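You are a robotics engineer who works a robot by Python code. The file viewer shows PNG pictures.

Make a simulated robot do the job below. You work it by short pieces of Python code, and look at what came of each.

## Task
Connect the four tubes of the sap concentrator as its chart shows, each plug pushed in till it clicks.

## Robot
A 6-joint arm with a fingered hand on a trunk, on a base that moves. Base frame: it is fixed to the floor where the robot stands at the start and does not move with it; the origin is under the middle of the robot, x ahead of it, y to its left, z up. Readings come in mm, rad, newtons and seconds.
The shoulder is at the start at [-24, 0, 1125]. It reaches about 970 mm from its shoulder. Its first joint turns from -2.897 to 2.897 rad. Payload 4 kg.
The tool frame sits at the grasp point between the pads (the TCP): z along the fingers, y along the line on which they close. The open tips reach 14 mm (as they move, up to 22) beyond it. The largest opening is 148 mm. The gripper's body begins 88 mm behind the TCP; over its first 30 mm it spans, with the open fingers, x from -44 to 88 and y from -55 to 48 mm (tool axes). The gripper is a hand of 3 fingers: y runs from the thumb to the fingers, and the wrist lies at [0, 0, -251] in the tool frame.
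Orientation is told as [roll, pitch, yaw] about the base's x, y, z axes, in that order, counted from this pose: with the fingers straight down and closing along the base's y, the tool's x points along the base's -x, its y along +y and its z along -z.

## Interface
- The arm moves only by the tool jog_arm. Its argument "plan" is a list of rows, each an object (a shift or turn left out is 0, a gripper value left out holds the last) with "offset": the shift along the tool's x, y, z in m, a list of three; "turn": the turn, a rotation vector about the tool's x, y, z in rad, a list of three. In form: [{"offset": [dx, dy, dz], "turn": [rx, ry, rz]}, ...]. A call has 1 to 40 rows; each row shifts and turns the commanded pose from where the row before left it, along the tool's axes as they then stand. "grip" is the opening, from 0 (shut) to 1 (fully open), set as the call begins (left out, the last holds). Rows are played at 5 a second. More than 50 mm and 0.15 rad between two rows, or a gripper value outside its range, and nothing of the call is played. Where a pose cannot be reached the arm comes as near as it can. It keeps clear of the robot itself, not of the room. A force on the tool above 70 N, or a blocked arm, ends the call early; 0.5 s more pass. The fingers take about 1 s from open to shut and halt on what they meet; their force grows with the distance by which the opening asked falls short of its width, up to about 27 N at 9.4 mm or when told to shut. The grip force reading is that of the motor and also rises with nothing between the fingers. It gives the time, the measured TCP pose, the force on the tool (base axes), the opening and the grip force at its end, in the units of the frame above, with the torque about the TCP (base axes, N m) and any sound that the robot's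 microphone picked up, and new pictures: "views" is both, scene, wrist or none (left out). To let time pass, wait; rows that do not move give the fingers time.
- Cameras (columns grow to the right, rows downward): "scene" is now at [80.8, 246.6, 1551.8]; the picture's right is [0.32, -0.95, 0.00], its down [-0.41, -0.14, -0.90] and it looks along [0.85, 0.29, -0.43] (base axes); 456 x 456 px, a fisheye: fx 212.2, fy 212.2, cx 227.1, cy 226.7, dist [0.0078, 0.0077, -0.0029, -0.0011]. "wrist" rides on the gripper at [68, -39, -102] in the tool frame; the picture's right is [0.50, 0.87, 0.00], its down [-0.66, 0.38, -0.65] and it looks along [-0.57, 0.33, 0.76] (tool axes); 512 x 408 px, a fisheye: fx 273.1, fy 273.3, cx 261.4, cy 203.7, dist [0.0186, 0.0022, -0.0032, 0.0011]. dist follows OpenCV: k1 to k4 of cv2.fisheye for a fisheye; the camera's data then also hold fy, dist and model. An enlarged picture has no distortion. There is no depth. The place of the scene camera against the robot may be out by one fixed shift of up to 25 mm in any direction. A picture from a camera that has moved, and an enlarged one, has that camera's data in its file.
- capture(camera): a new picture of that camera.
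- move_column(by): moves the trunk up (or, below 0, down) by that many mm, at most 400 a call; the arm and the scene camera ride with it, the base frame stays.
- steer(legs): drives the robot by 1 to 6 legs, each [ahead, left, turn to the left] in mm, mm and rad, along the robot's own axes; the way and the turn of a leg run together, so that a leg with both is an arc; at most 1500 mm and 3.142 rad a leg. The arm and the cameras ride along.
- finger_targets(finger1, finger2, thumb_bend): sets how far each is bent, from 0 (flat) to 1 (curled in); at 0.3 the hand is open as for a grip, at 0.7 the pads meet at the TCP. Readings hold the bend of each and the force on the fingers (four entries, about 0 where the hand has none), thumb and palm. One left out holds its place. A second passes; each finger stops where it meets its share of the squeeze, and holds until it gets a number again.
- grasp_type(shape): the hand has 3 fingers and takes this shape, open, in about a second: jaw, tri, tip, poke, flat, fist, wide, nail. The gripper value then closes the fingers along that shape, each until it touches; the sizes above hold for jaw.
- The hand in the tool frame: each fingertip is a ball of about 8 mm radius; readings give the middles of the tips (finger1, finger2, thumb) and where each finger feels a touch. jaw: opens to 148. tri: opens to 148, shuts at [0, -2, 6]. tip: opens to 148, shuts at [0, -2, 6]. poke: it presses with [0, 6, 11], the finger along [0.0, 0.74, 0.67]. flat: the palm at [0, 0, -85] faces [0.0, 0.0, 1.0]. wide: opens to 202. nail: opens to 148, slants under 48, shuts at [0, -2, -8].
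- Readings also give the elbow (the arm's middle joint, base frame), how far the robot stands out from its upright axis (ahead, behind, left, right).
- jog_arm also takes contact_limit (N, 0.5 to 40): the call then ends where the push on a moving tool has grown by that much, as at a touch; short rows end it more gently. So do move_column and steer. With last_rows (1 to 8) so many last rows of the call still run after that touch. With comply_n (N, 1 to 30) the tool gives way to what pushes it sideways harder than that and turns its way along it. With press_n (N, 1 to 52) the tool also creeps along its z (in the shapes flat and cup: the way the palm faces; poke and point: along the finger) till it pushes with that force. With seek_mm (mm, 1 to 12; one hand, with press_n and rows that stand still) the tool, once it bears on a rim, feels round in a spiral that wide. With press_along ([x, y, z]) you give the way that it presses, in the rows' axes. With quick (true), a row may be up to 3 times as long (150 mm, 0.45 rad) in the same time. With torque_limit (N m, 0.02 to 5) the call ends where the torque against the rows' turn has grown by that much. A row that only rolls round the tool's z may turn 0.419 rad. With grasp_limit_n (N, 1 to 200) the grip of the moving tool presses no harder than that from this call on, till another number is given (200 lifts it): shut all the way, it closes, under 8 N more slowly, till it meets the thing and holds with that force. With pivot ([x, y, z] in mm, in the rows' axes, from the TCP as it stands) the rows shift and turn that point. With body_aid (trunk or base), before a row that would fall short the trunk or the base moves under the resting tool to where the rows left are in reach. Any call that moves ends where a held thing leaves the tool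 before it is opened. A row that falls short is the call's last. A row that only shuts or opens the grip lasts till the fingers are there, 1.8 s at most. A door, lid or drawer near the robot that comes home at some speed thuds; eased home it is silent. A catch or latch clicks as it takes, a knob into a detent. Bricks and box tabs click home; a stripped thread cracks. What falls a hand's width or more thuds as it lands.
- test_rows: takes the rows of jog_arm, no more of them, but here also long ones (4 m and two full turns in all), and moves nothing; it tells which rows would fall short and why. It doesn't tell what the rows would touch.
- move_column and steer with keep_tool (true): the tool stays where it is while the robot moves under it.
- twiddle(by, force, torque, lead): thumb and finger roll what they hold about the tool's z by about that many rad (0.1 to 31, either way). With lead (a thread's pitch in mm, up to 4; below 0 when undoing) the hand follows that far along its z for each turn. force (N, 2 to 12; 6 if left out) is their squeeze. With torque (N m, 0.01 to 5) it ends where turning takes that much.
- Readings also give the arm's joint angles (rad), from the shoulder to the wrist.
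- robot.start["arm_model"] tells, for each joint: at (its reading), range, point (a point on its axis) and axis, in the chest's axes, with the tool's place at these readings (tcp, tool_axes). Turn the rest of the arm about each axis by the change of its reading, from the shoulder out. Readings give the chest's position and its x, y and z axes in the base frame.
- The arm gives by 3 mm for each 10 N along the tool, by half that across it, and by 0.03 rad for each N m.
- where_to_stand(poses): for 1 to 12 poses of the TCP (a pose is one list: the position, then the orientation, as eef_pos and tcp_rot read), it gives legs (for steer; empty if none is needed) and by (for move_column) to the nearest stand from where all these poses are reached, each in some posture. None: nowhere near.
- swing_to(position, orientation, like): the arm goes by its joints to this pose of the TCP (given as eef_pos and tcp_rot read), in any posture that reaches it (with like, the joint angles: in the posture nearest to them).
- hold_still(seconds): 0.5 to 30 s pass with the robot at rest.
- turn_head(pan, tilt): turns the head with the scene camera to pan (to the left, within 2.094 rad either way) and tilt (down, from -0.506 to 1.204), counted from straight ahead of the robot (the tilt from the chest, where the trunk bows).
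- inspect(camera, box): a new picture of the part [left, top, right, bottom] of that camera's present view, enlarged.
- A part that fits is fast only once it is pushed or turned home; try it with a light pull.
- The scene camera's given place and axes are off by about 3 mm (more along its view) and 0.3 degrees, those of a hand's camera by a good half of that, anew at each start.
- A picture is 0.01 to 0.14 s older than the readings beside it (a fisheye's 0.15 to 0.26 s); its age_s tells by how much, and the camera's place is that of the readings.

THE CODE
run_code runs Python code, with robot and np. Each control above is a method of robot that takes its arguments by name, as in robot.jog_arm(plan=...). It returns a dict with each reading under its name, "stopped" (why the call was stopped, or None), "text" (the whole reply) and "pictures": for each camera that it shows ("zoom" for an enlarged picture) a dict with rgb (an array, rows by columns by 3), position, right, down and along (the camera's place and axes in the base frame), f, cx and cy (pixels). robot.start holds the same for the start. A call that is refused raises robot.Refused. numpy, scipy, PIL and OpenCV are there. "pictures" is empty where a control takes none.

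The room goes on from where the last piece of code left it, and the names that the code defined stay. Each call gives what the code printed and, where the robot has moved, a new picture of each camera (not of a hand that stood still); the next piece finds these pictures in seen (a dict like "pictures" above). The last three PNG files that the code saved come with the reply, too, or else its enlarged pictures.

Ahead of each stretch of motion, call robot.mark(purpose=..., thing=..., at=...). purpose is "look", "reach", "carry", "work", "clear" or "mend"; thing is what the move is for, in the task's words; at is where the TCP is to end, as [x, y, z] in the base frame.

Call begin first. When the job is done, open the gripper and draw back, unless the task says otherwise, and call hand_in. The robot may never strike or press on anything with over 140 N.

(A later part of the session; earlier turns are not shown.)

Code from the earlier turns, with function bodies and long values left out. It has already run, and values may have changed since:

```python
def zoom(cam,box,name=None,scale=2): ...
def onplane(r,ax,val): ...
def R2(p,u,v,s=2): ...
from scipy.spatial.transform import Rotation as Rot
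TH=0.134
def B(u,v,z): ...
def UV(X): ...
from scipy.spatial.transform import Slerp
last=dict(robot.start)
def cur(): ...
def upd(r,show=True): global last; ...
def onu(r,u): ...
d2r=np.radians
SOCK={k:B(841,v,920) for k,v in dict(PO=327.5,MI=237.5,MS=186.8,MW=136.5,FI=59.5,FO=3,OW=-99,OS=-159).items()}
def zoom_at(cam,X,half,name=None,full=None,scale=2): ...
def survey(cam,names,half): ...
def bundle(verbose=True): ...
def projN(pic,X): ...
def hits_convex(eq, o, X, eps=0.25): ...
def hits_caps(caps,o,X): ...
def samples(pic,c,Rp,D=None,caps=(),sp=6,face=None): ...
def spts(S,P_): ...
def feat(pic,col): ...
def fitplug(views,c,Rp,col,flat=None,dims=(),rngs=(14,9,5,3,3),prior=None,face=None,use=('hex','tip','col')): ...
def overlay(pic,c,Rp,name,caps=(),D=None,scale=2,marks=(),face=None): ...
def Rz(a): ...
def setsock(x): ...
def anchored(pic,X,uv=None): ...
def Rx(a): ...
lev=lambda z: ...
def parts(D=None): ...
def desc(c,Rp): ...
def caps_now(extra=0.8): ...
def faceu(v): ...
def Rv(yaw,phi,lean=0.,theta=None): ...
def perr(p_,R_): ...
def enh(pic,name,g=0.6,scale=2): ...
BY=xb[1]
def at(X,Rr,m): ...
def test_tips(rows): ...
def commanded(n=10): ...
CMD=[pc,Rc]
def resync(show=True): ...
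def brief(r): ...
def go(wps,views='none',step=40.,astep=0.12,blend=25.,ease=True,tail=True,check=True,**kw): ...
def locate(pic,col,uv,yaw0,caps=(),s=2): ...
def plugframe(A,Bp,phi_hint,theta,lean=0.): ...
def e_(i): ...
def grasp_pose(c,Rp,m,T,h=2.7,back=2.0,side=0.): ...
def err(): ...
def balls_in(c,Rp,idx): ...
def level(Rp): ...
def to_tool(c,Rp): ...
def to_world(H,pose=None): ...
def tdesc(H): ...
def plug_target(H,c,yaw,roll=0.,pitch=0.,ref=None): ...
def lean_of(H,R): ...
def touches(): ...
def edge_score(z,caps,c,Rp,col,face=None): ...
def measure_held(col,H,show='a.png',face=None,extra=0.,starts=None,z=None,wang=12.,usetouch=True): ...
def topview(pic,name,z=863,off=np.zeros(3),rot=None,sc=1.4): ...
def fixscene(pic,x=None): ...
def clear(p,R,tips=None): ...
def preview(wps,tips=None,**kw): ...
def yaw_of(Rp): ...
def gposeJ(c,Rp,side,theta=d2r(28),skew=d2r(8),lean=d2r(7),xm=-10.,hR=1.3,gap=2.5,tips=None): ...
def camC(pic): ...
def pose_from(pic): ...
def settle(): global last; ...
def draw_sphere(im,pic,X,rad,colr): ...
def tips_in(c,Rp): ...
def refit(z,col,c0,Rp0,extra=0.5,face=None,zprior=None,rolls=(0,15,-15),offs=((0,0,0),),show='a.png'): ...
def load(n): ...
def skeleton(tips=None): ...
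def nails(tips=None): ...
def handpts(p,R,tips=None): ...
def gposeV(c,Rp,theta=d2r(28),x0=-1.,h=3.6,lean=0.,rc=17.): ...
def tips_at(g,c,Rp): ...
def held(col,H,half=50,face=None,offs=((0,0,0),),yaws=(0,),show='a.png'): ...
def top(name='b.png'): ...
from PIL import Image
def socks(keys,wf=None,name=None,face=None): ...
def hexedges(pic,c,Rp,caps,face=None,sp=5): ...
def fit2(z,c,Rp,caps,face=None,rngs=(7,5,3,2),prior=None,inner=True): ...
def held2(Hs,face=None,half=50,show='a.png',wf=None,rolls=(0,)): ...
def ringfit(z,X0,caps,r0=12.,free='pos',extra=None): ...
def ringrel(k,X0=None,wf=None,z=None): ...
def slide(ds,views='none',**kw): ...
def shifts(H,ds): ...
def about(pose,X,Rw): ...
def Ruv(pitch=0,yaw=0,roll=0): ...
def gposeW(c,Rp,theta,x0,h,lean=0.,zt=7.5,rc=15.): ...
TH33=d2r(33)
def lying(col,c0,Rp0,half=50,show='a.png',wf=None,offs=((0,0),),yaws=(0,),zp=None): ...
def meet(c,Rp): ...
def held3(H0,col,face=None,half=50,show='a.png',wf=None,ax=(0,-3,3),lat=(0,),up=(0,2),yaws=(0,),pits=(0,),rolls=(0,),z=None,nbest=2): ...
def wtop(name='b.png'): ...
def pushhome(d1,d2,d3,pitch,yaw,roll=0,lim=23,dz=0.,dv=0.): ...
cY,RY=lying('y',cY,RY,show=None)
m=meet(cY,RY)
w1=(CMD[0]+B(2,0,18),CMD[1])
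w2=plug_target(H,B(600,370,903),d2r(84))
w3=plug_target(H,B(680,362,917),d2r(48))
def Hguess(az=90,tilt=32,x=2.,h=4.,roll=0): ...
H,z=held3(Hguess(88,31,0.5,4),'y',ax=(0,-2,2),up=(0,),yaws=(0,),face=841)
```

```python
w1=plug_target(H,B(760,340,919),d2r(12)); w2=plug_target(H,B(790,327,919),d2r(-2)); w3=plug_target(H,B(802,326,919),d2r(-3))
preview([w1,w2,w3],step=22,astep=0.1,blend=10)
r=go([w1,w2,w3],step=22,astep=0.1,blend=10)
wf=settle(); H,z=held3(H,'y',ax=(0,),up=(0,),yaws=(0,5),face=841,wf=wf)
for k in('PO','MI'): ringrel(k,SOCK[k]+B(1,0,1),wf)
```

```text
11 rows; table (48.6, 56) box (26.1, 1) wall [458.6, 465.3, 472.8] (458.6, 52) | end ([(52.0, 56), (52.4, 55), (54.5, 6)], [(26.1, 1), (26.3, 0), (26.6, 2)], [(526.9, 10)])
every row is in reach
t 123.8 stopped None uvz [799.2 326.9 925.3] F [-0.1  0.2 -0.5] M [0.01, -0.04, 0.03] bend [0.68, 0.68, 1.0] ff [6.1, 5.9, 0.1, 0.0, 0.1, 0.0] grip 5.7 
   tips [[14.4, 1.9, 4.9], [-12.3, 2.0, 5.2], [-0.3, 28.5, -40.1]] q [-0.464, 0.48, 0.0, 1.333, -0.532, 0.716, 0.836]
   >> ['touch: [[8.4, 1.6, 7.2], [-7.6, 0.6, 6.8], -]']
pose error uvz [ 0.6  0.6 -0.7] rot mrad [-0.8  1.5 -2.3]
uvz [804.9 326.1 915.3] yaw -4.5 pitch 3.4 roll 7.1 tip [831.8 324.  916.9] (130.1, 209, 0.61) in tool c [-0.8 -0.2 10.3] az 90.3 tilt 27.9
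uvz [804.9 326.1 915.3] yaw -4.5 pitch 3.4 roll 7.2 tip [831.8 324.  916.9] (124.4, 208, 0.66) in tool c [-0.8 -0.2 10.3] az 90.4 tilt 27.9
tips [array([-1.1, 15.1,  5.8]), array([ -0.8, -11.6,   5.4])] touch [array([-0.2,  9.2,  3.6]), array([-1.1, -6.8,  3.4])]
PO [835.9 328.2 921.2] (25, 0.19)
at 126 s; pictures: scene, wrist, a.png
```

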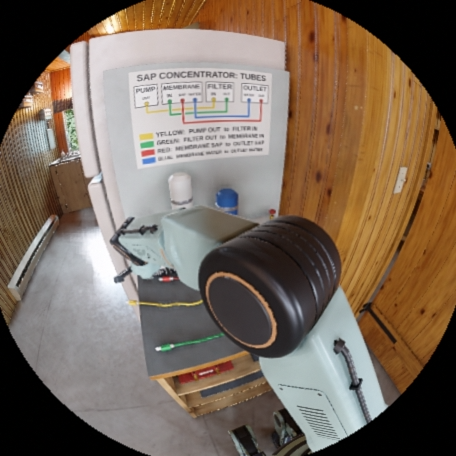

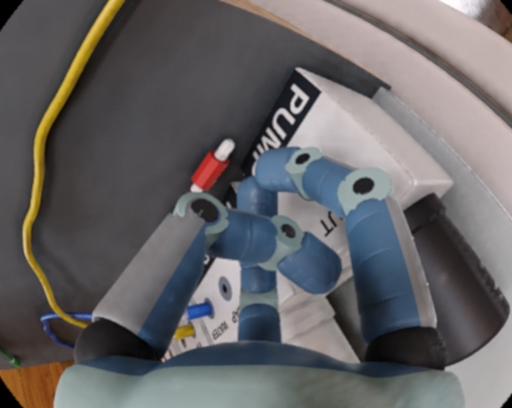

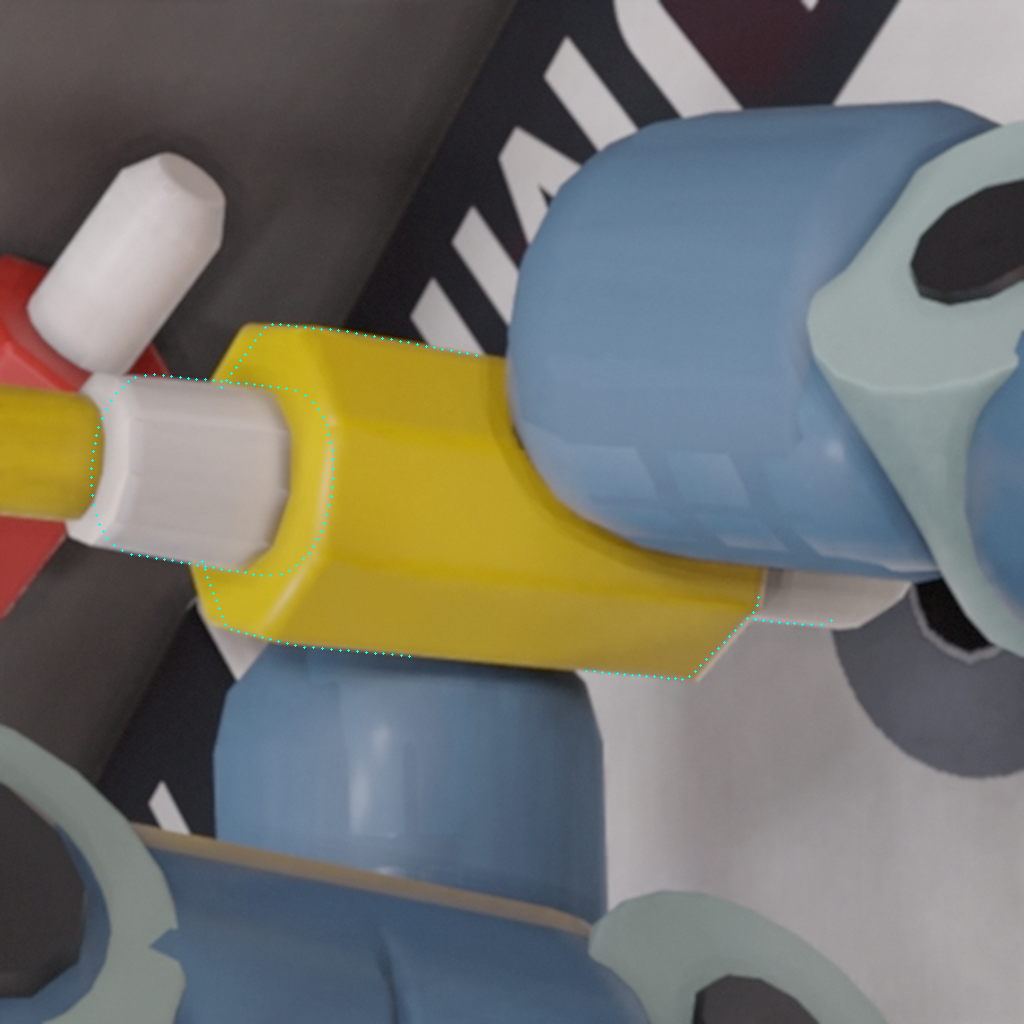

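```python
r=upd(robot.hold_still(seconds=0.5),False); brief(r)
_=top()
zz=fixscene(zoom('scene',[105,265,205,365],'c.png'))
w=settle(); Image.fromarray(w['rgb']).resize((1024,816)).save('a.png')
```

```text
t 126.6 stopped None uvz [799.2 326.8 925.3] F [ 0.1  0.4 -0.2] M [-0.04, 0.0, 0.0] bend [0.71, 0.72, 1.0] ff [0.0, 0.1, 0.0, 0.0, 0.0, 0.0] grip 0.1 
   tips [[7.6, 2.4, 2.8], [-5.9, 1.5, 3.1], [-0.3, 28.6, -38.8]] q [-0.464, 0.48, 0.0, 1.333, -0.534, 0.716, 0.838]
   >> ['mean force: [0.17, 0.2, 0.04]']
at 127 s; pictures: scene, wrist, b.png, c.png, a.png
```

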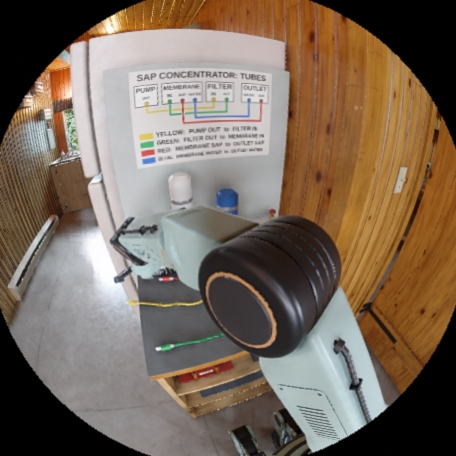

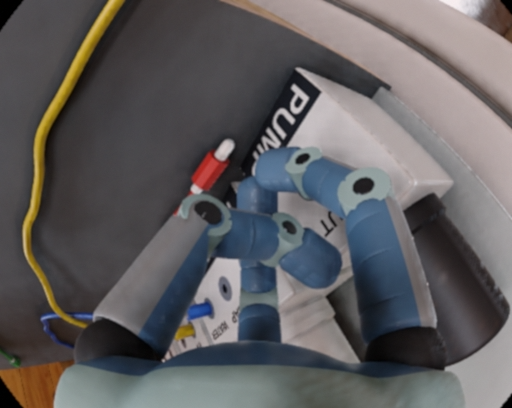

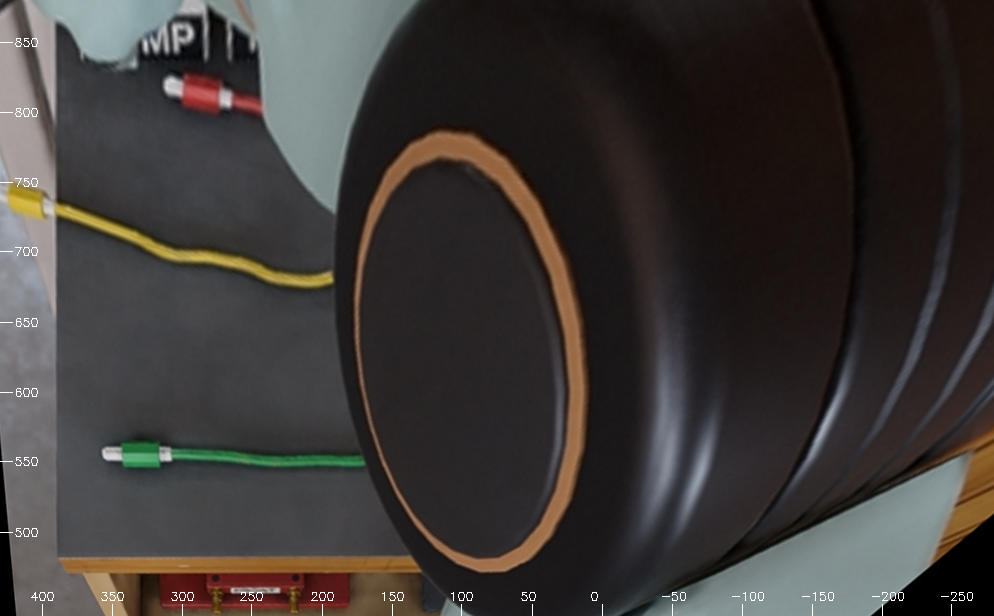

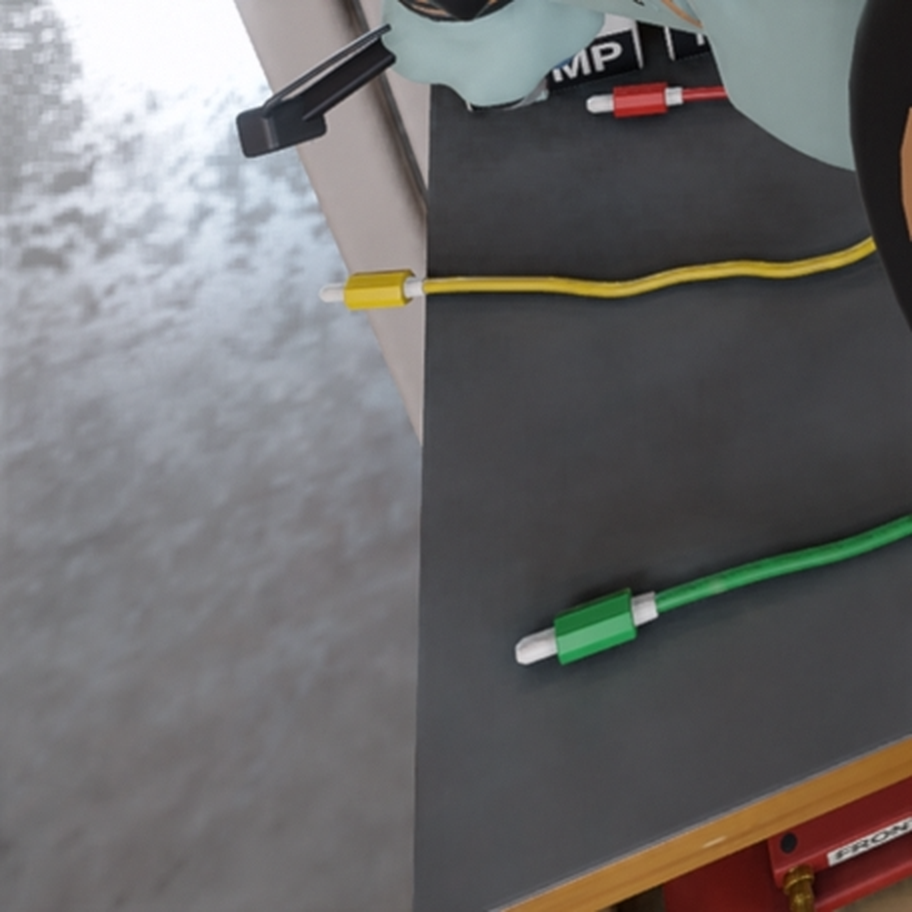

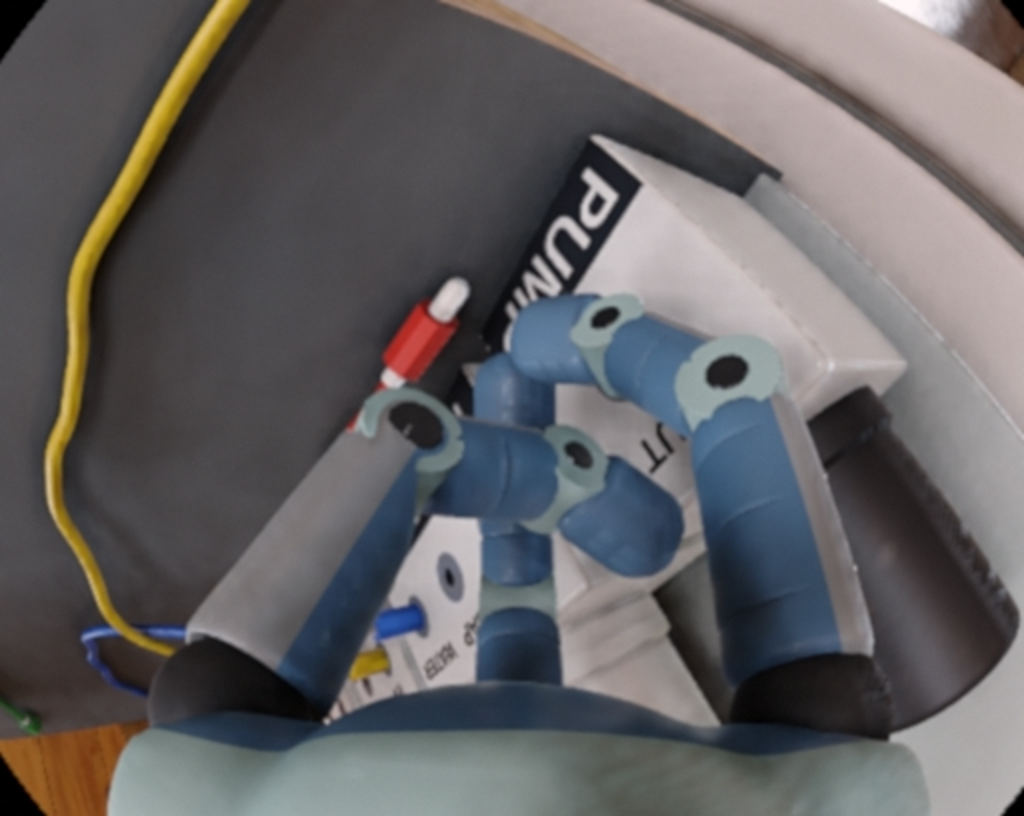

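```python
c0=onplane(R2(zz,378,289),2,864); print(UV(c0),UV(onplane(R2(zz,322,294),2,864)),UV(onplane(R2(zz,424,286),2,864)))
try:
    c,Rp,D,q=fitplug([(zz,())],c0,Rz(TH+d2r(73)),'y',flat=864,rngs=(14,9,5,3)); print(desc(c,Rp),q); cY,RY=c,Rp
except Exception as e: print(e)
cY=cY+B(2.5,0,0)
g=gposeW(cY,RY,TH33,-4,0.5,zt=6.0); pre=(g[0]+B(0,-2,30),g[1])
w1=(CMD[0]+B(-22,14,3),Slerp([0,1],Rot.from_matrix([CMD[1],g[1]]))(0.15).as_matrix())
preview([w1,pre],step=26,blend=10)
```

```text
[735.51 410.12 864.  ] [741.54 433.79 864.  ] [729.89 390.55 864.  ]
uvz [735.2 409.6 864. ] yaw 73.2 pitch 0.0 roll 0.0 (31, 0.37795796741847437)
13 rows; table (23.4, 56) box (33.5, 1) wall [524.1, 516.8, 507.7] (458.6, 52) | end ([(23.4, 56), (24.1, 55), (25.7, 6)], [(62.5, 10), (63.5, 9), (72.2, 26)], [(458.8, 52)])
every row is in reach
at 127 s; pictures: scene, wrist
```

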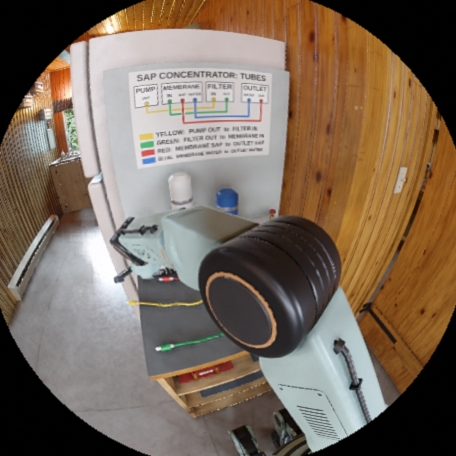

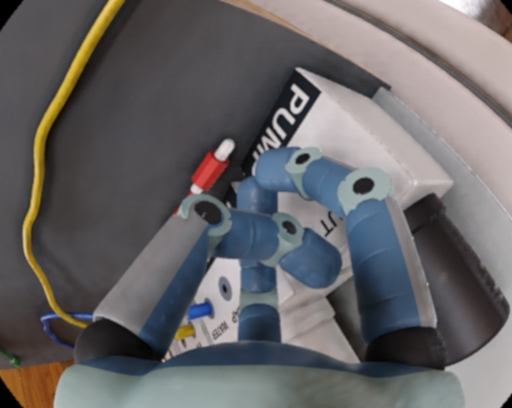

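```python
robot.mark(purpose='mend',thing='yellow tube, left plug (slipped)',at=[float(x) for x in g[0]])
r=go([w1,pre],step=26,blend=10)
r=upd(robot.finger_targets(finger1=0.612,finger2=0.612),False); brief(r)
def free(col,c0,Rp0,half=55,show='a.png',wf=None,offs=((0,0,0),),yaws=(0,),pits=(0,),z=None):
    wf=wf or settle(); z=z or zoom_at('wrist',c0,half,None,wf); caps=caps_now(0.5); out=[]; W=level(Rp0)
    for off in offs:
      for dy in yaws:
       for dp in pits:
        cs=c0+W@np.array(off,float); R0=Rz(d2r(dy))@Rot.from_rotvec(-W[:,1]*d2r(dp)).as_matrix()@Rp0; a_=R0[:,0]
        try:
            pr=lambda c,R:list((c-cs)*0.15)+list(np.cross(R[:,0],a_)*4)
            c,Rp,D,q=fitplug([(z,caps)],cs,R0,col,rngs=(25,14,9,5),prior=pr)
            c,Rp,q=fit2(z,c,Rp,caps); out.append((q[0],c,Rp,q))
        except Exception as e: pass
    out.sort(key=lambda x:-x[0])
    for sc,c,Rp,q in out[:2]: print(col,desc(c,Rp),q)
    sc,c,Rp,q=out[0]
    if show:
        zz=dict(z); zz['rgb']=(255*(z['rgb']/255.)**0.7).astype(np.uint8); overlay(zz,c,Rp,show,caps=caps)
    return c,Rp
cY,RY=free('y',cY,RY,offs=((0,0,0),(-3,0,2),(3,0,-2),(0,3,0),(0,-3,0)))
```

```text
t 129.7 stopped None uvz [733.7 396.1 892.7] F [-0.2 -0.2  0. ] M [0.03, 0.01, 0.01] bend [0.71, 0.72, 1.0] ff [0.0, 0.1, 0.0, 0.1, 0.0, 0.0] grip 0.1 
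   tips [[7.6, 2.4, 2.8], [-5.9, 1.5, 3.1], [0.6, 28.1, -39.8]] q [-0.328, 0.501, 0.0, 1.382, 0.569, 0.801, -1.311]
pose error uvz [-0.1  1.5 -2.7] rot mrad [-2.9  4.  -4.1]
t 130.8 stopped None uvz [733.8 395.9 892.8] F [-0.4 -0.1  0.1] M [-0.02, 0.03, -0.01] bend [0.61, 0.61, 1.0] ff [0.1, 0.1, 0.0, 0.1, 0.0, 0.0] grip 0.0 
   tips [[21.1, 11.8, 6.8], [-20.7, 12.1, 6.3], [0.5, 30.0, -38.1]] q [-0.328, 0.501, 0.0, 1.384, 0.569, 0.801, -1.309]
   >> ['mean force: [-0.12, -0.03, 0.13]']
y uvz [741.5 411.2 859.7] yaw 71.2 pitch -4.0 roll -8.9 (198.4, 282, 0.28)
y uvz [741.5 411.2 859.7] yaw 71.2 pitch -4.0 roll -8.9 (198.4, 282, 0.27)
at 131 s; pictures: scene, wrist, a.png
```

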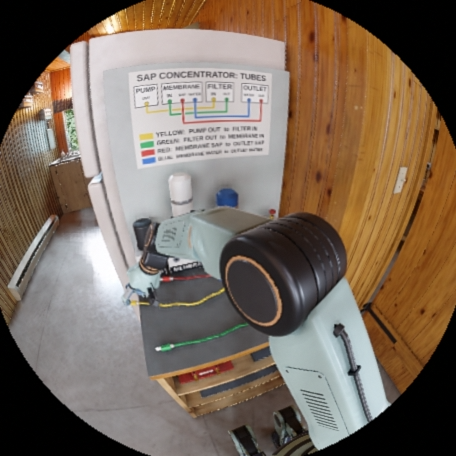

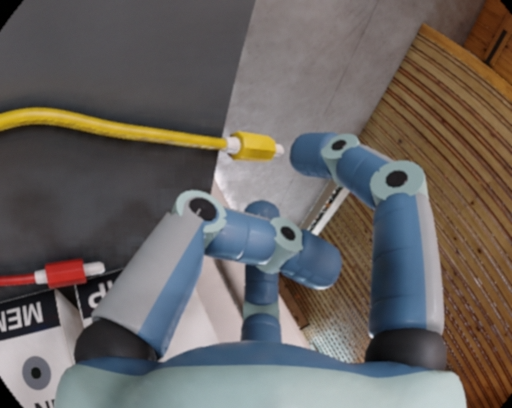

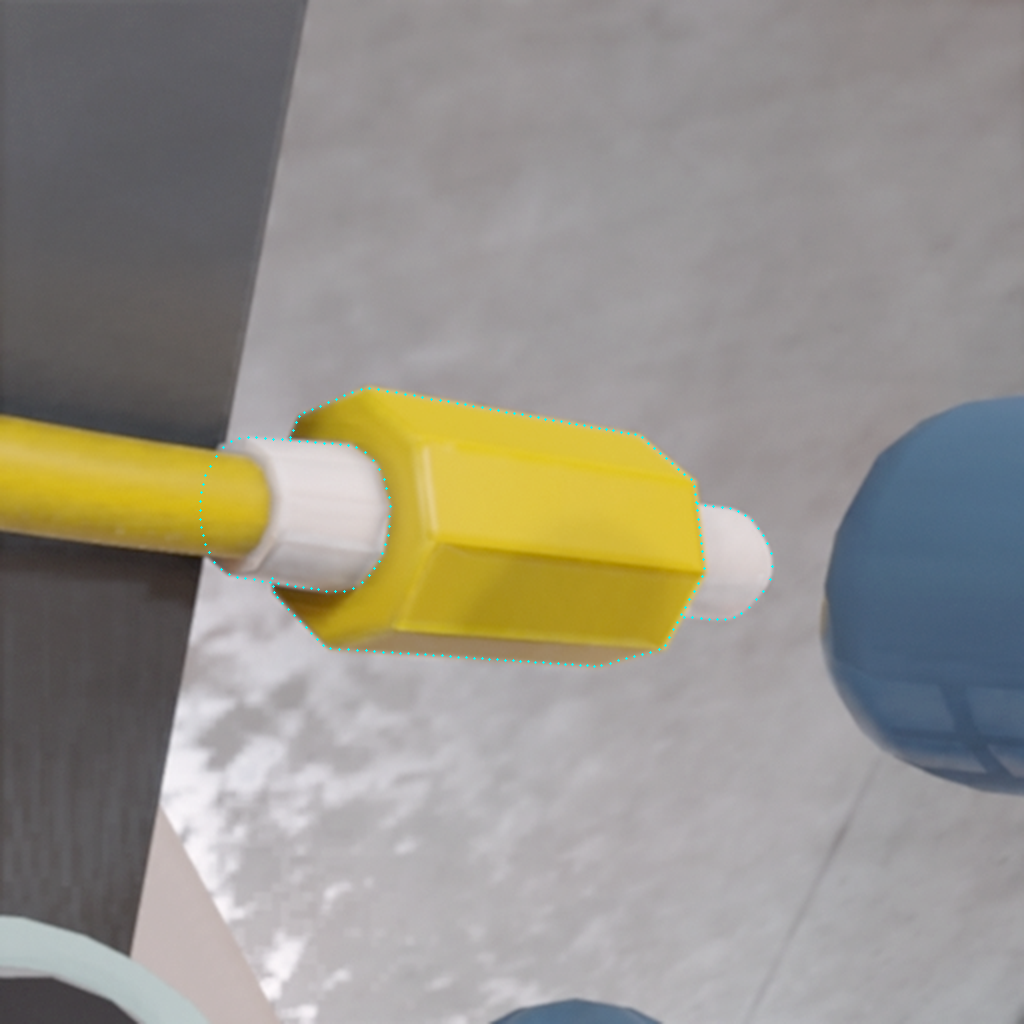

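```python
g=gposeW(cY,RY,TH33,-3,0.0,zt=6.3)
r=go([g],step=14)
cY,RY=free('y',cY,RY,offs=((0,0,0),(-2,0,2),(2,0,-2))); m=meet(cY,RY)
```

```text
t 132.2 stopped None uvz [737.6 399.2 861.2] F [-0.5  0.5 -0.1] M [0.01, 0.0, 0.02] bend [0.61, 0.61, 1.0] ff [0.1, 0.0, 0.0, 0.1, 0.0, 0.0] grip 0.1 
   tips [[21.1, 11.8, 6.8], [-20.7, 12.1, 6.3], [0.5, 30.0, -38.1]] q [-0.332, 0.546, 0.0, 1.403, 0.599, 0.733, -1.332]
pose error uvz [0.2 0.1 0.3] rot mrad [-1.5  4.7  6. ]
y uvz [741.5 411.1 861.5] yaw 71.4 pitch -4.1 roll -9.4 (181.1, 250, 0.43)
y uvz [741.5 411.1 861.5] yaw 71.4 pitch -4.1 roll -9.4 (180.7, 250, 0.43)
tips [array([ 2. , 20.7,  1.4]), array([  2. , -21.1,   1.8])] meet [-2.  -0.4 -0.3] [(-7.0, 55), (-6.7, 56), (-5.1, 0)]
at 132 s; pictures: scene, wrist, a.png
```

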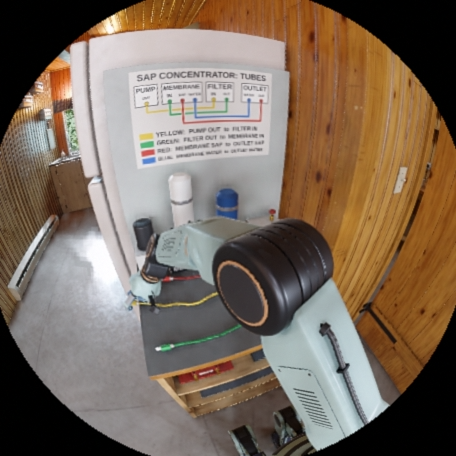

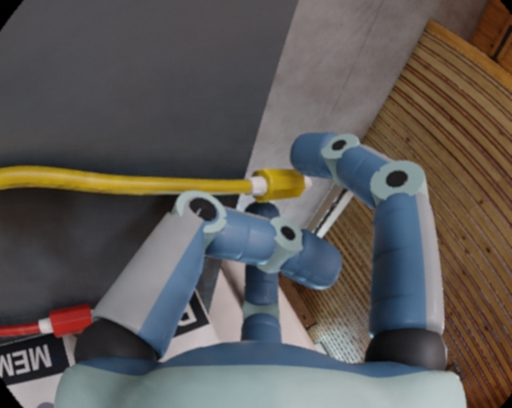

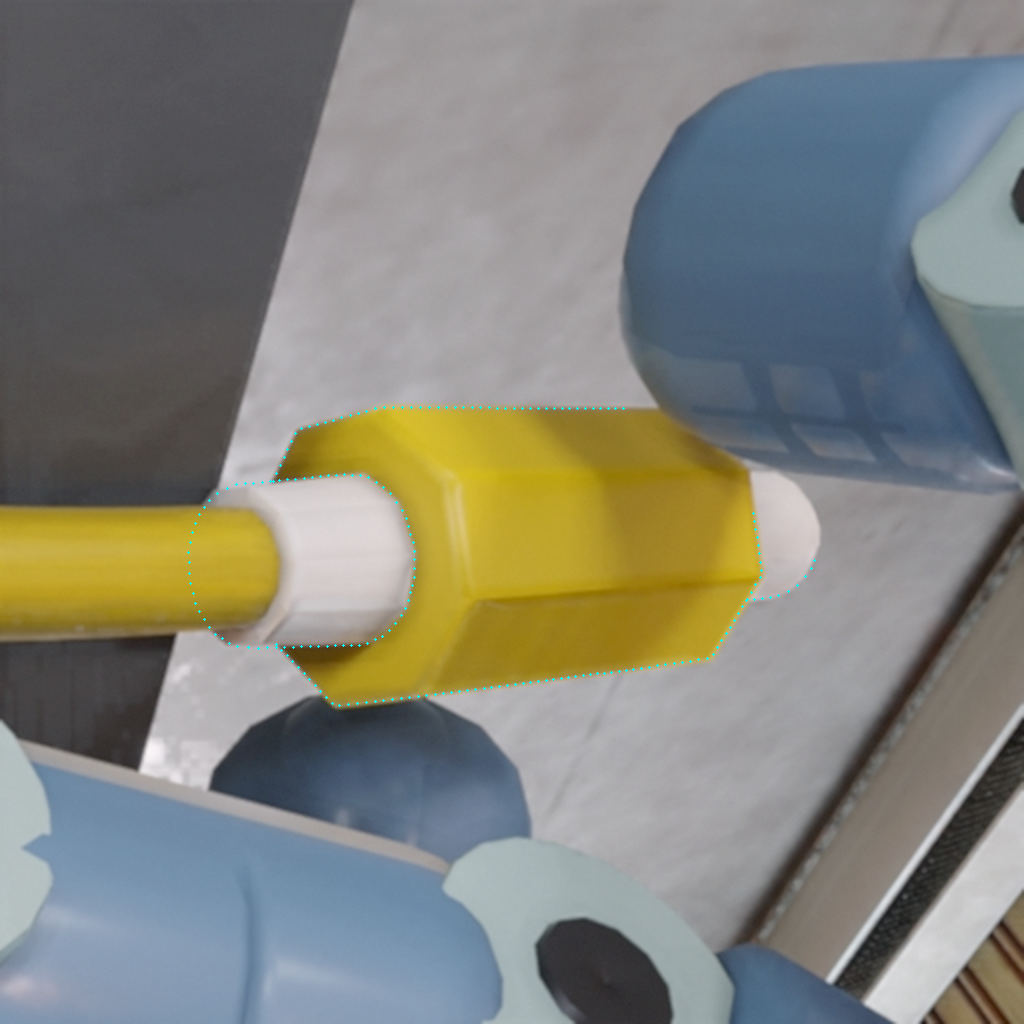

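```python
r=upd(robot.finger_targets(finger1=0.76,finger2=0.76),False); brief(r)
H,z=held3(Hguess(88,36,1,0.5,-4),'y',ax=(0,-2,2),up=(0,),yaws=(0,))
```

```text
t 133.4 stopped None uvz [737.5 400.5 862.3] F [-0.1  2.5  0.3] M [-0.01, 0.06, 0.02] bend [0.67, 0.68, 1.0] ff [9.8, 8.7, 0.0, 0.0, 0.0, 0.0] grip 9.6 
   tips [[13.6, 3.6, 4.2], [-13.2, 4.4, 3.9], [0.6, 28.2, -38.2]] q [-0.332, 0.546, 0.0, 1.401, 0.599, 0.733, -1.33]
   >> ['mean force: [-0.15, 1.71, 0.21]', 'touch: [[8.0, 5.4, 3.2], [-7.1, 5.4, 2.9], -]']
uvz [740.6 406.9 861.1] yaw 68.5 pitch -6.4 roll -10.6 tip [750.4 431.8 858.1] (142.2, 204, 0.45) in tool c [-0.8  4.9  4. ] az 93.8 tilt 39.4
uvz [740.6 406.9 861.1] yaw 68.5 pitch -6.5 roll -10.7 tip [750.4 431.8 858.1] (136.5, 206, 0.44) in tool c [-0.8  4.9  4. ] az 93.8 tilt 39.4
tips [array([-1.7, 14.3, -0.8]), array([  0.1, -12.4,  -0.3])] touch [array([-0.5,  8.8,  1. ]), array([ 0.1, -6.3,  1.2])]
at 133 s; pictures: scene, wrist, a.png
```

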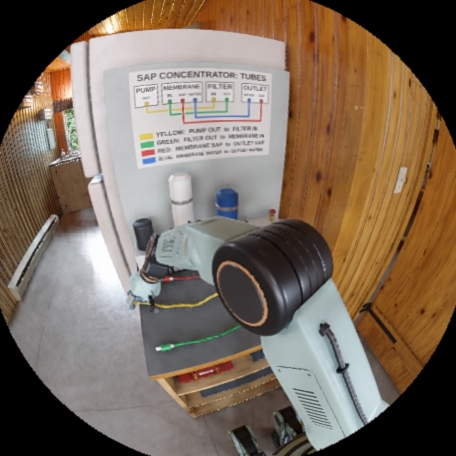

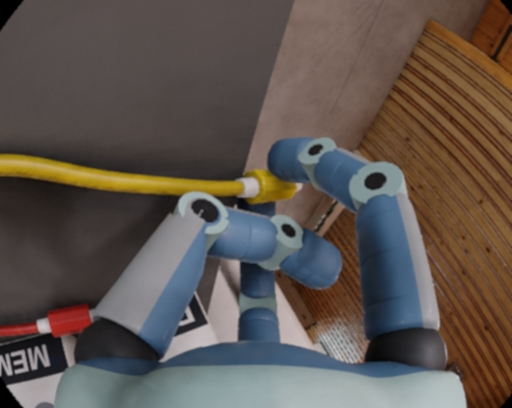

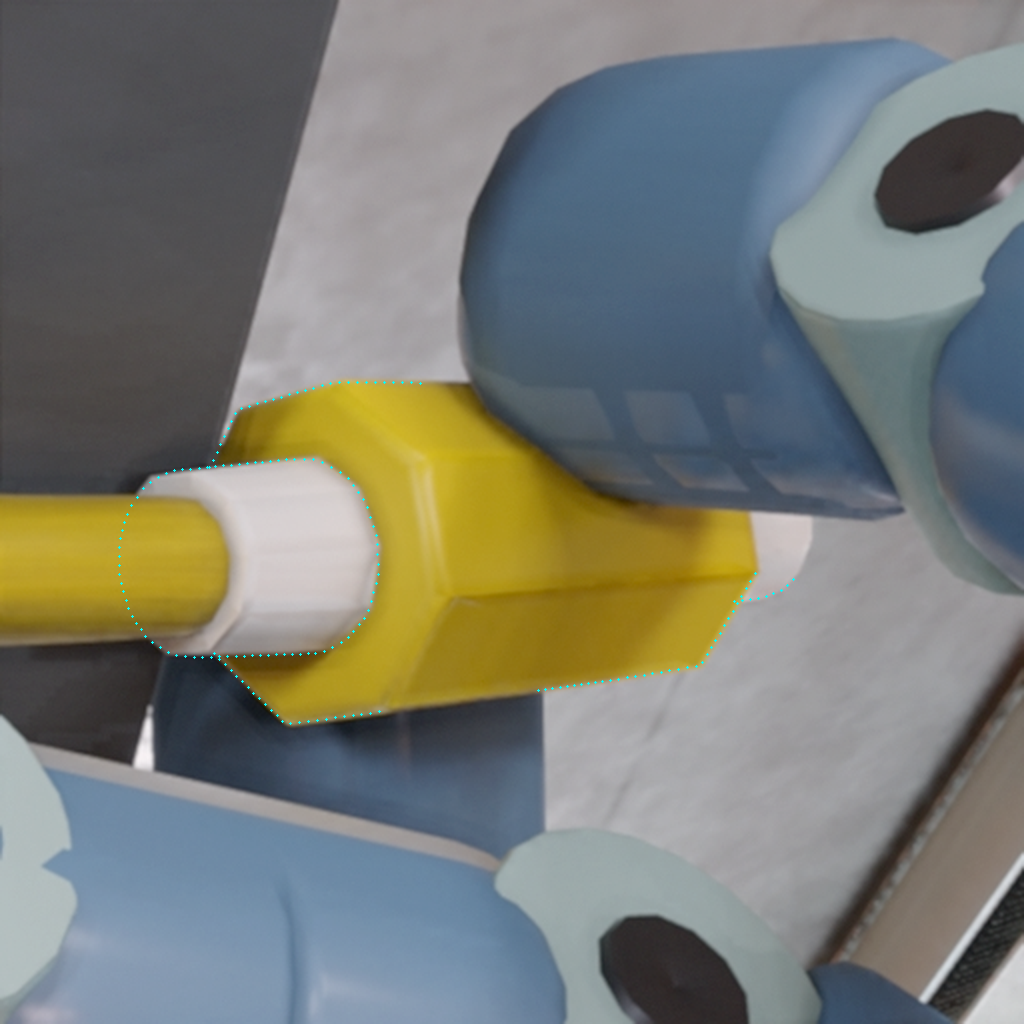

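```python
robot.mark(purpose='carry',thing='yellow plug to PUMP OUT',at=[float(x) for x in plug_target(H,SOCK['PO']-B(13,0,0),0.)[0]])
Hn=(H[0],Hguess(90,37,roll=-8)[1])
w0=(CMD[0]+B(0.5,2,22),CMD[1]); w1=plug_target(Hn,B(762,368,912),d2r(36)); w2=plug_target(Hn,B(789,330,918.5),d2r(1)); w3=plug_target(Hn,B(801,326,918.5),d2r(0))
preview([w0,w1,w2,w3],step=22,astep=0.1,blend=10)
r=go([w0,w1,w2,w3],step=22,astep=0.1,blend=10)
wf=settle(); H,z=held3(Hguess(90,36,1,0,-5),'y',ax=(0,-2),up=(0,),yaws=(0,),face=841,wf=wf)
for k in('PO','MS'): ringrel(k,SOCK[k]+B(1,0,1),wf)
```

```text
16 rows; table (0.3, 55) box (29.7, 6) wall [465.8, 465.3, 463.3] (462.6, 52) | end ([(47.1, 55), (47.9, 56), (49.6, 0)], [(29.7, 6), (30.0, 0), (30.8, 57)], [(521.8, 52)])
every row is in reach
t 137.0 stopped None uvz [794.8 324.6 917.7] F [-0.4 -0.1 -0.5] M [-0.04, 0.0, 0.01] bend [0.68, 0.68, 1.0] ff [9.7, 9.7, 0.0, 0.0, 0.1, 0.0] grip 9.2 
   tips [[12.8, 3.7, 4.3], [-13.2, 4.4, 3.9], [0.2, 28.6, -38.2]] q [-0.469, 0.435, 0.0, 1.482, -0.717, 0.548, 0.96]
   >> ['touch: [[8.8, 2.5, 2.6], [-6.9, 4.1, 3.3], -]']
pose error uvz [ 0.1 -2.2 -1. ] rot mrad [-2.   0.8 -0.2]
uvz [800.5 325.7 918.6] yaw 2.8 pitch -0.6 roll -8.9 tip [827.5 327.  918.3] (143.5, 231, 0.57) in tool c [-0.9  3.3  2.8] az 86.4 tilt 37.7
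uvz [801.2 325.1 918.1] yaw 3.8 pitch 0.3 roll -8.4 tip [828.1 326.9 918.3] (121.8, 231, 0.71) in tool c [-1.4  3.6  3.6] az 85.2 tilt 36.7
tips [array([ 1.9, 13.6, -1. ]), array([  0.9, -12.4,  -0.2])] touch [array([-0.3,  9.7, -0.3]), array([ 0.7, -6.1,  0.1])]
PO [840.1 325.1 920.7] (37, 0.13)
MS [840.2 186.  921.2] (84, 0.07)
at 137 s; pictures: scene, wrist, a.png
```

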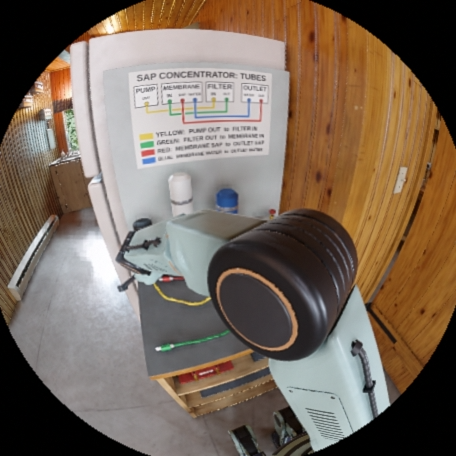

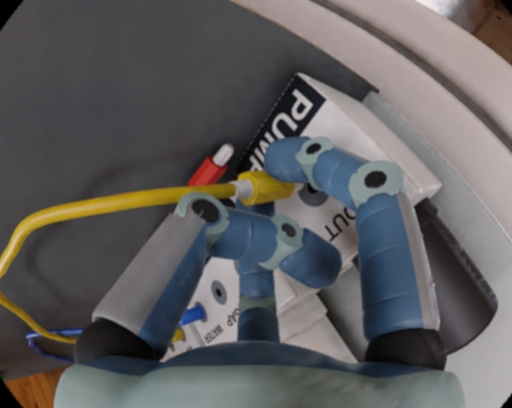

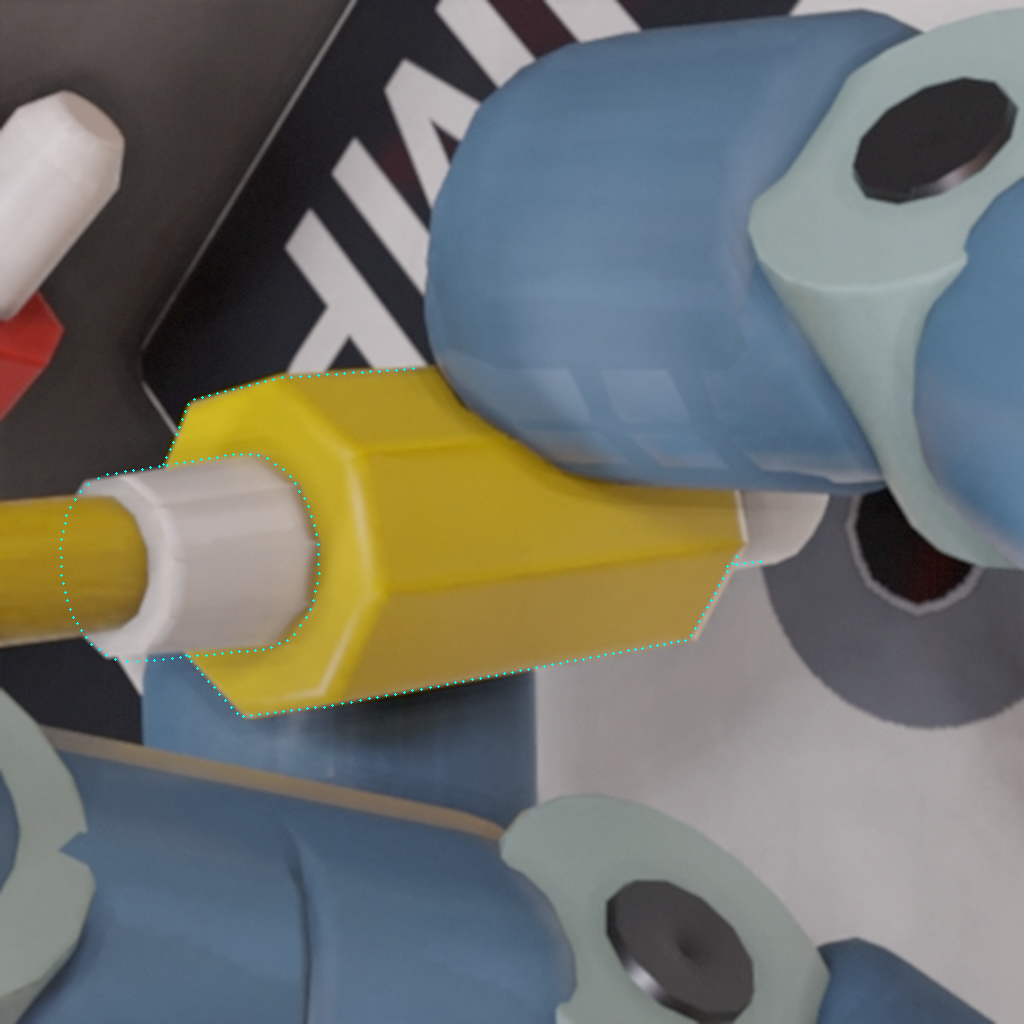

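```python
def enter(H,X,depth=7.,gain=1.,lim=5):
    c,Rp=to_world(H); a=UV(Rp[:,0]); tip=c+27*Rp[:,0]; yaw=np.arctan2(a[1],a[0])-BY; pit=np.arcsin(a[2]); d=UV(X-tip)
    print('turn',np.round(np.degrees([-yaw,-pit]),1),'shift',np.round(d,1))
    w=about(tuple(CMD),tip-err(),Ruv(-pit*gain,-yaw*gain)); s1=max(d[0]-3.5,1.)
    w1=(w[0]+B(s1,d[1],d[2]),w[1]); w2=(w[0]+B(d[0]+depth,d[1],d[2]),w[1])
    return go([w1,w2],step=3.2,astep=0.03,blend=1,ease=False,tail=False,contact_limit=lim)
robot.mark(purpose='work',thing='push yellow plug into PUMP OUT',at=[float(x) for x in CMD[0]+B(27,-2,2.5)])
r=enter(H,B(840.1,325.3,920.8))
wf=settle(); H,z=held3(H,'y',ax=(0,-2),up=(0,),face=841,wf=wf)
for k in('PO','MS'): ringrel(k,SOCK[k]+B(1,-1,2),wf)
print(clear(*cur()))
```

```text
turn [-2.5  0.6] shift [12.6 -1.7  2.5]
t 139.0 stopped None uvz [815.1 326.3 920.5] F [-2.6 -1.3 -0.1] M [0.03, 0.02, -0.01] bend [0.69, 0.69, 1.0] ff [9.2, 10.0, 0.1, 0.0, 0.1, 0.1] grip 9.7 
   tips [[11.7, 2.7, 3.3], [-12.8, 2.3, 4.4], [0.2, 28.6, -38.2]] q [-0.468, 0.483, 0.0, 1.386, -0.709, 0.602, 0.972]
   >> ['touch: [[7.4, 2.1, 2.8], [-8.0, 3.0, 2.4], -]']
pose error uvz [ 0.8 -0.1 -0.4] rot mrad [-1.8  3.8 -3.5]
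uvz [818.6 327.7 921.2] yaw -2.5 pitch -3.2 roll -7.4 tip [845.6 326.5 919.7] (157.0, 214, 0.5) in tool c [-0.8  2.6  2.1] az 89.8 tilt 40.7
uvz [818.6 327.7 921.2] yaw -2.5 pitch -3.2 roll -7.4 tip [845.6 326.5 919.7] (157.0, 214, 0.5) in tool c [-0.8  2.6  2.1] az 89.8 tilt 40.7
tips [array([ 0.8, 12.5, -0.9]), array([  1.1, -12. ,  -2. ])] touch [array([ 0. ,  8.2, -0.9]), array([ 0.5, -7.2, -0. ])]
PO [840.4 327.1 920.1] (32, 0.13)
MS [842.2 186.1 919.8] (47, 0.06)
([(48.7, 56), (49.8, 55), (51.2, 6)], [(10.1, 0), (10.9, 1), (10.9, 6)], [(530.0, 10)])
at 139 s; pictures: scene, wrist, a.png
```

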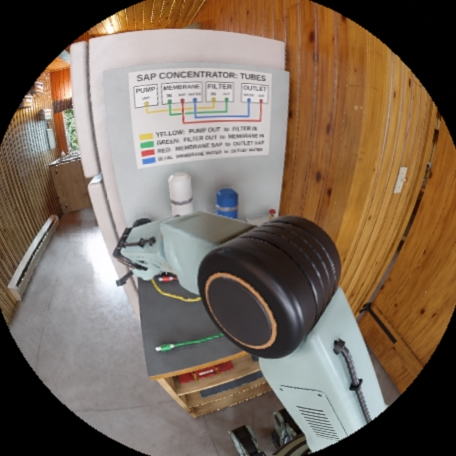

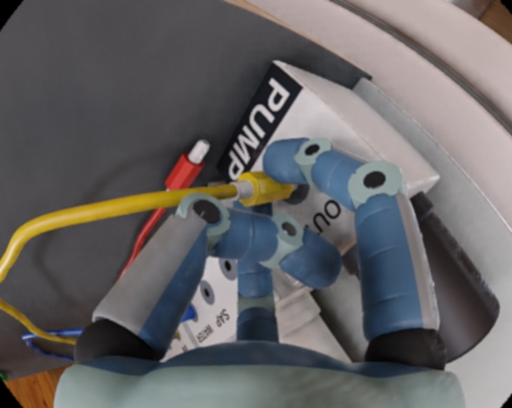

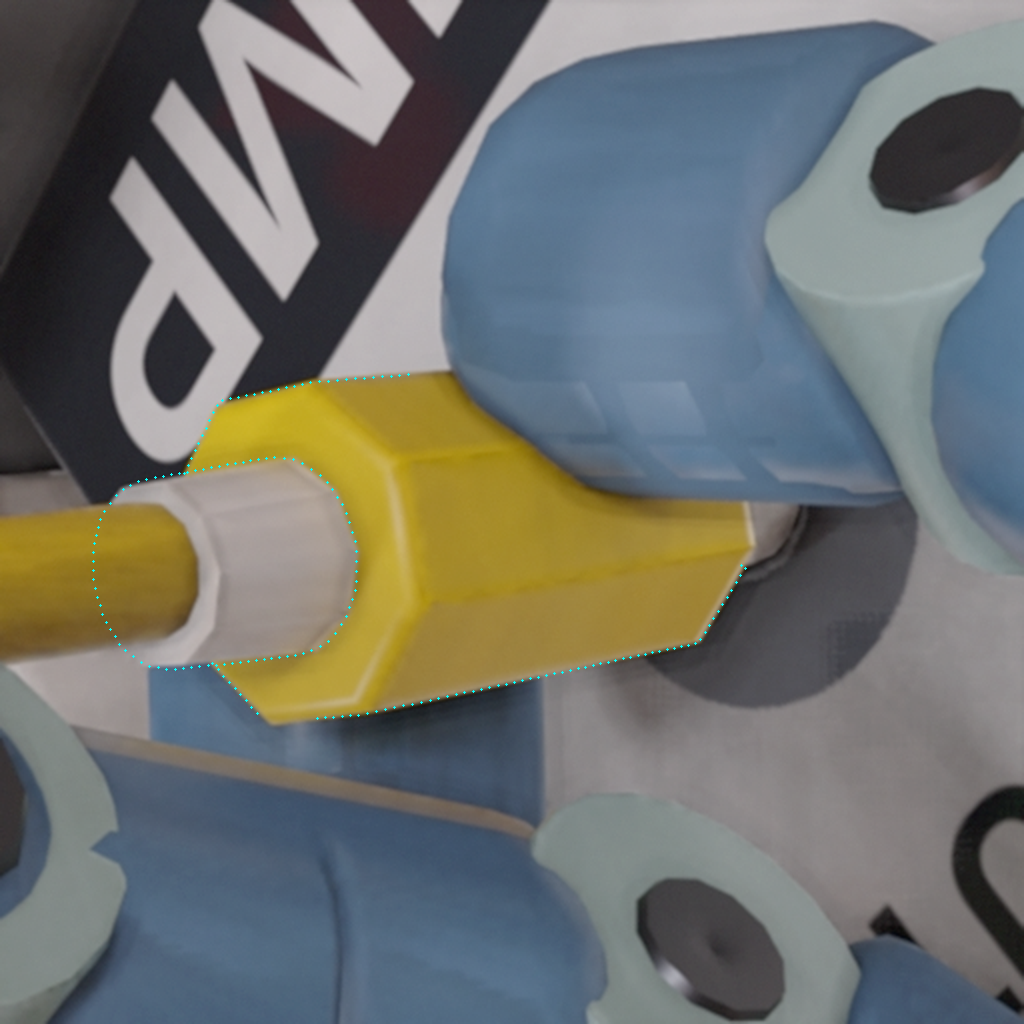

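```python
r=upd(robot.finger_targets(finger1=0.79,finger2=0.79),False); brief(r)
r=pushhome(7,7,12,0,1,dz=-1.0,dv=-0.8)
wf=settle(); xs=ringrel('PO',SOCK['PO']+B(1,0,2),wf)
H,z=held3(Hguess(90,38,-2,-1,-7),'y',ax=(0,-2,2),up=(0,),face=841,wf=wf)
```

```text
t 139.9 stopped None uvz [815.3 326.9 920.8] F [ 0.8 -0.6 -0.6] M [-0.02, 0.01, -0.01] bend [0.7, 0.69, 1.0] ff [11.6, 12.3, 0.0, 0.1, 0.1, 0.0] grip 11.9 
   tips [[11.2, 1.0, 2.3], [-13.0, 1.2, 2.7], [-0.4, 28.0, -40.2]] q [-0.468, 0.485, 0.0, 1.386, -0.71, 0.599, 0.972]
   >> ['mean force: [-0.38, -0.8, -0.74]', 'touch: [[8.0, 0.3, 1.6], [-8.1, 1.2, 2.0], -]']
end clearance [(-6.7, 1), (-6.7, 0), (-6.3, 6)]
t 142.6 stopped None uvz [834.1 327.8 920.9] F [-17.6  -3.4   1.1] M [0.04, -0.1, 0.21] bend [0.73, 0.71, 1.0] ff [20.5, 15.5, 0.0, 0.0, 0.0, 0.0] grip 17.9 
   tips [[10.1, -7.1, -1.7], [-14.9, -6.1, 0.8], [0.5, 28.4, -40.9]] q [-0.447, 0.532, 0.0, 1.299, -0.641, 0.609, 0.873]
   >> ['touch: [[5.3, -7.6, -0.6], [-9.7, -6.1, -0.7], -]', 'heard: snap']
pose error uvz [-6.2  2.1  1. ] rot mrad [-1.9  2.7  0.1]
uvz [827.1 327.  919.8] yaw 0.5 pitch 1.0 roll -6.3 tip [854.1 327.2 920.2] (142.8, 219, 0.46) in tool c [-2.9 -7.4 -3.5] az 87.7 tilt 36.5
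uvz [827.1 327.  919.8] yaw 0.5 pitch 1.0 roll -6.2 tip [854.1 327.2 920.2] (136.9, 218, 0.47) in tool c [-2.9 -7.4 -3.5] az 87.7 tilt 36.5
tips [array([ 1.7, 12.9, -1.2]), array([  3.2, -12.1,  -2.6])] touch [array([ 1.8,  8.1, -2.4]), array([ 2.5, -6.9, -1.4])]
at 143 s; pictures: scene, wrist, a.png
```

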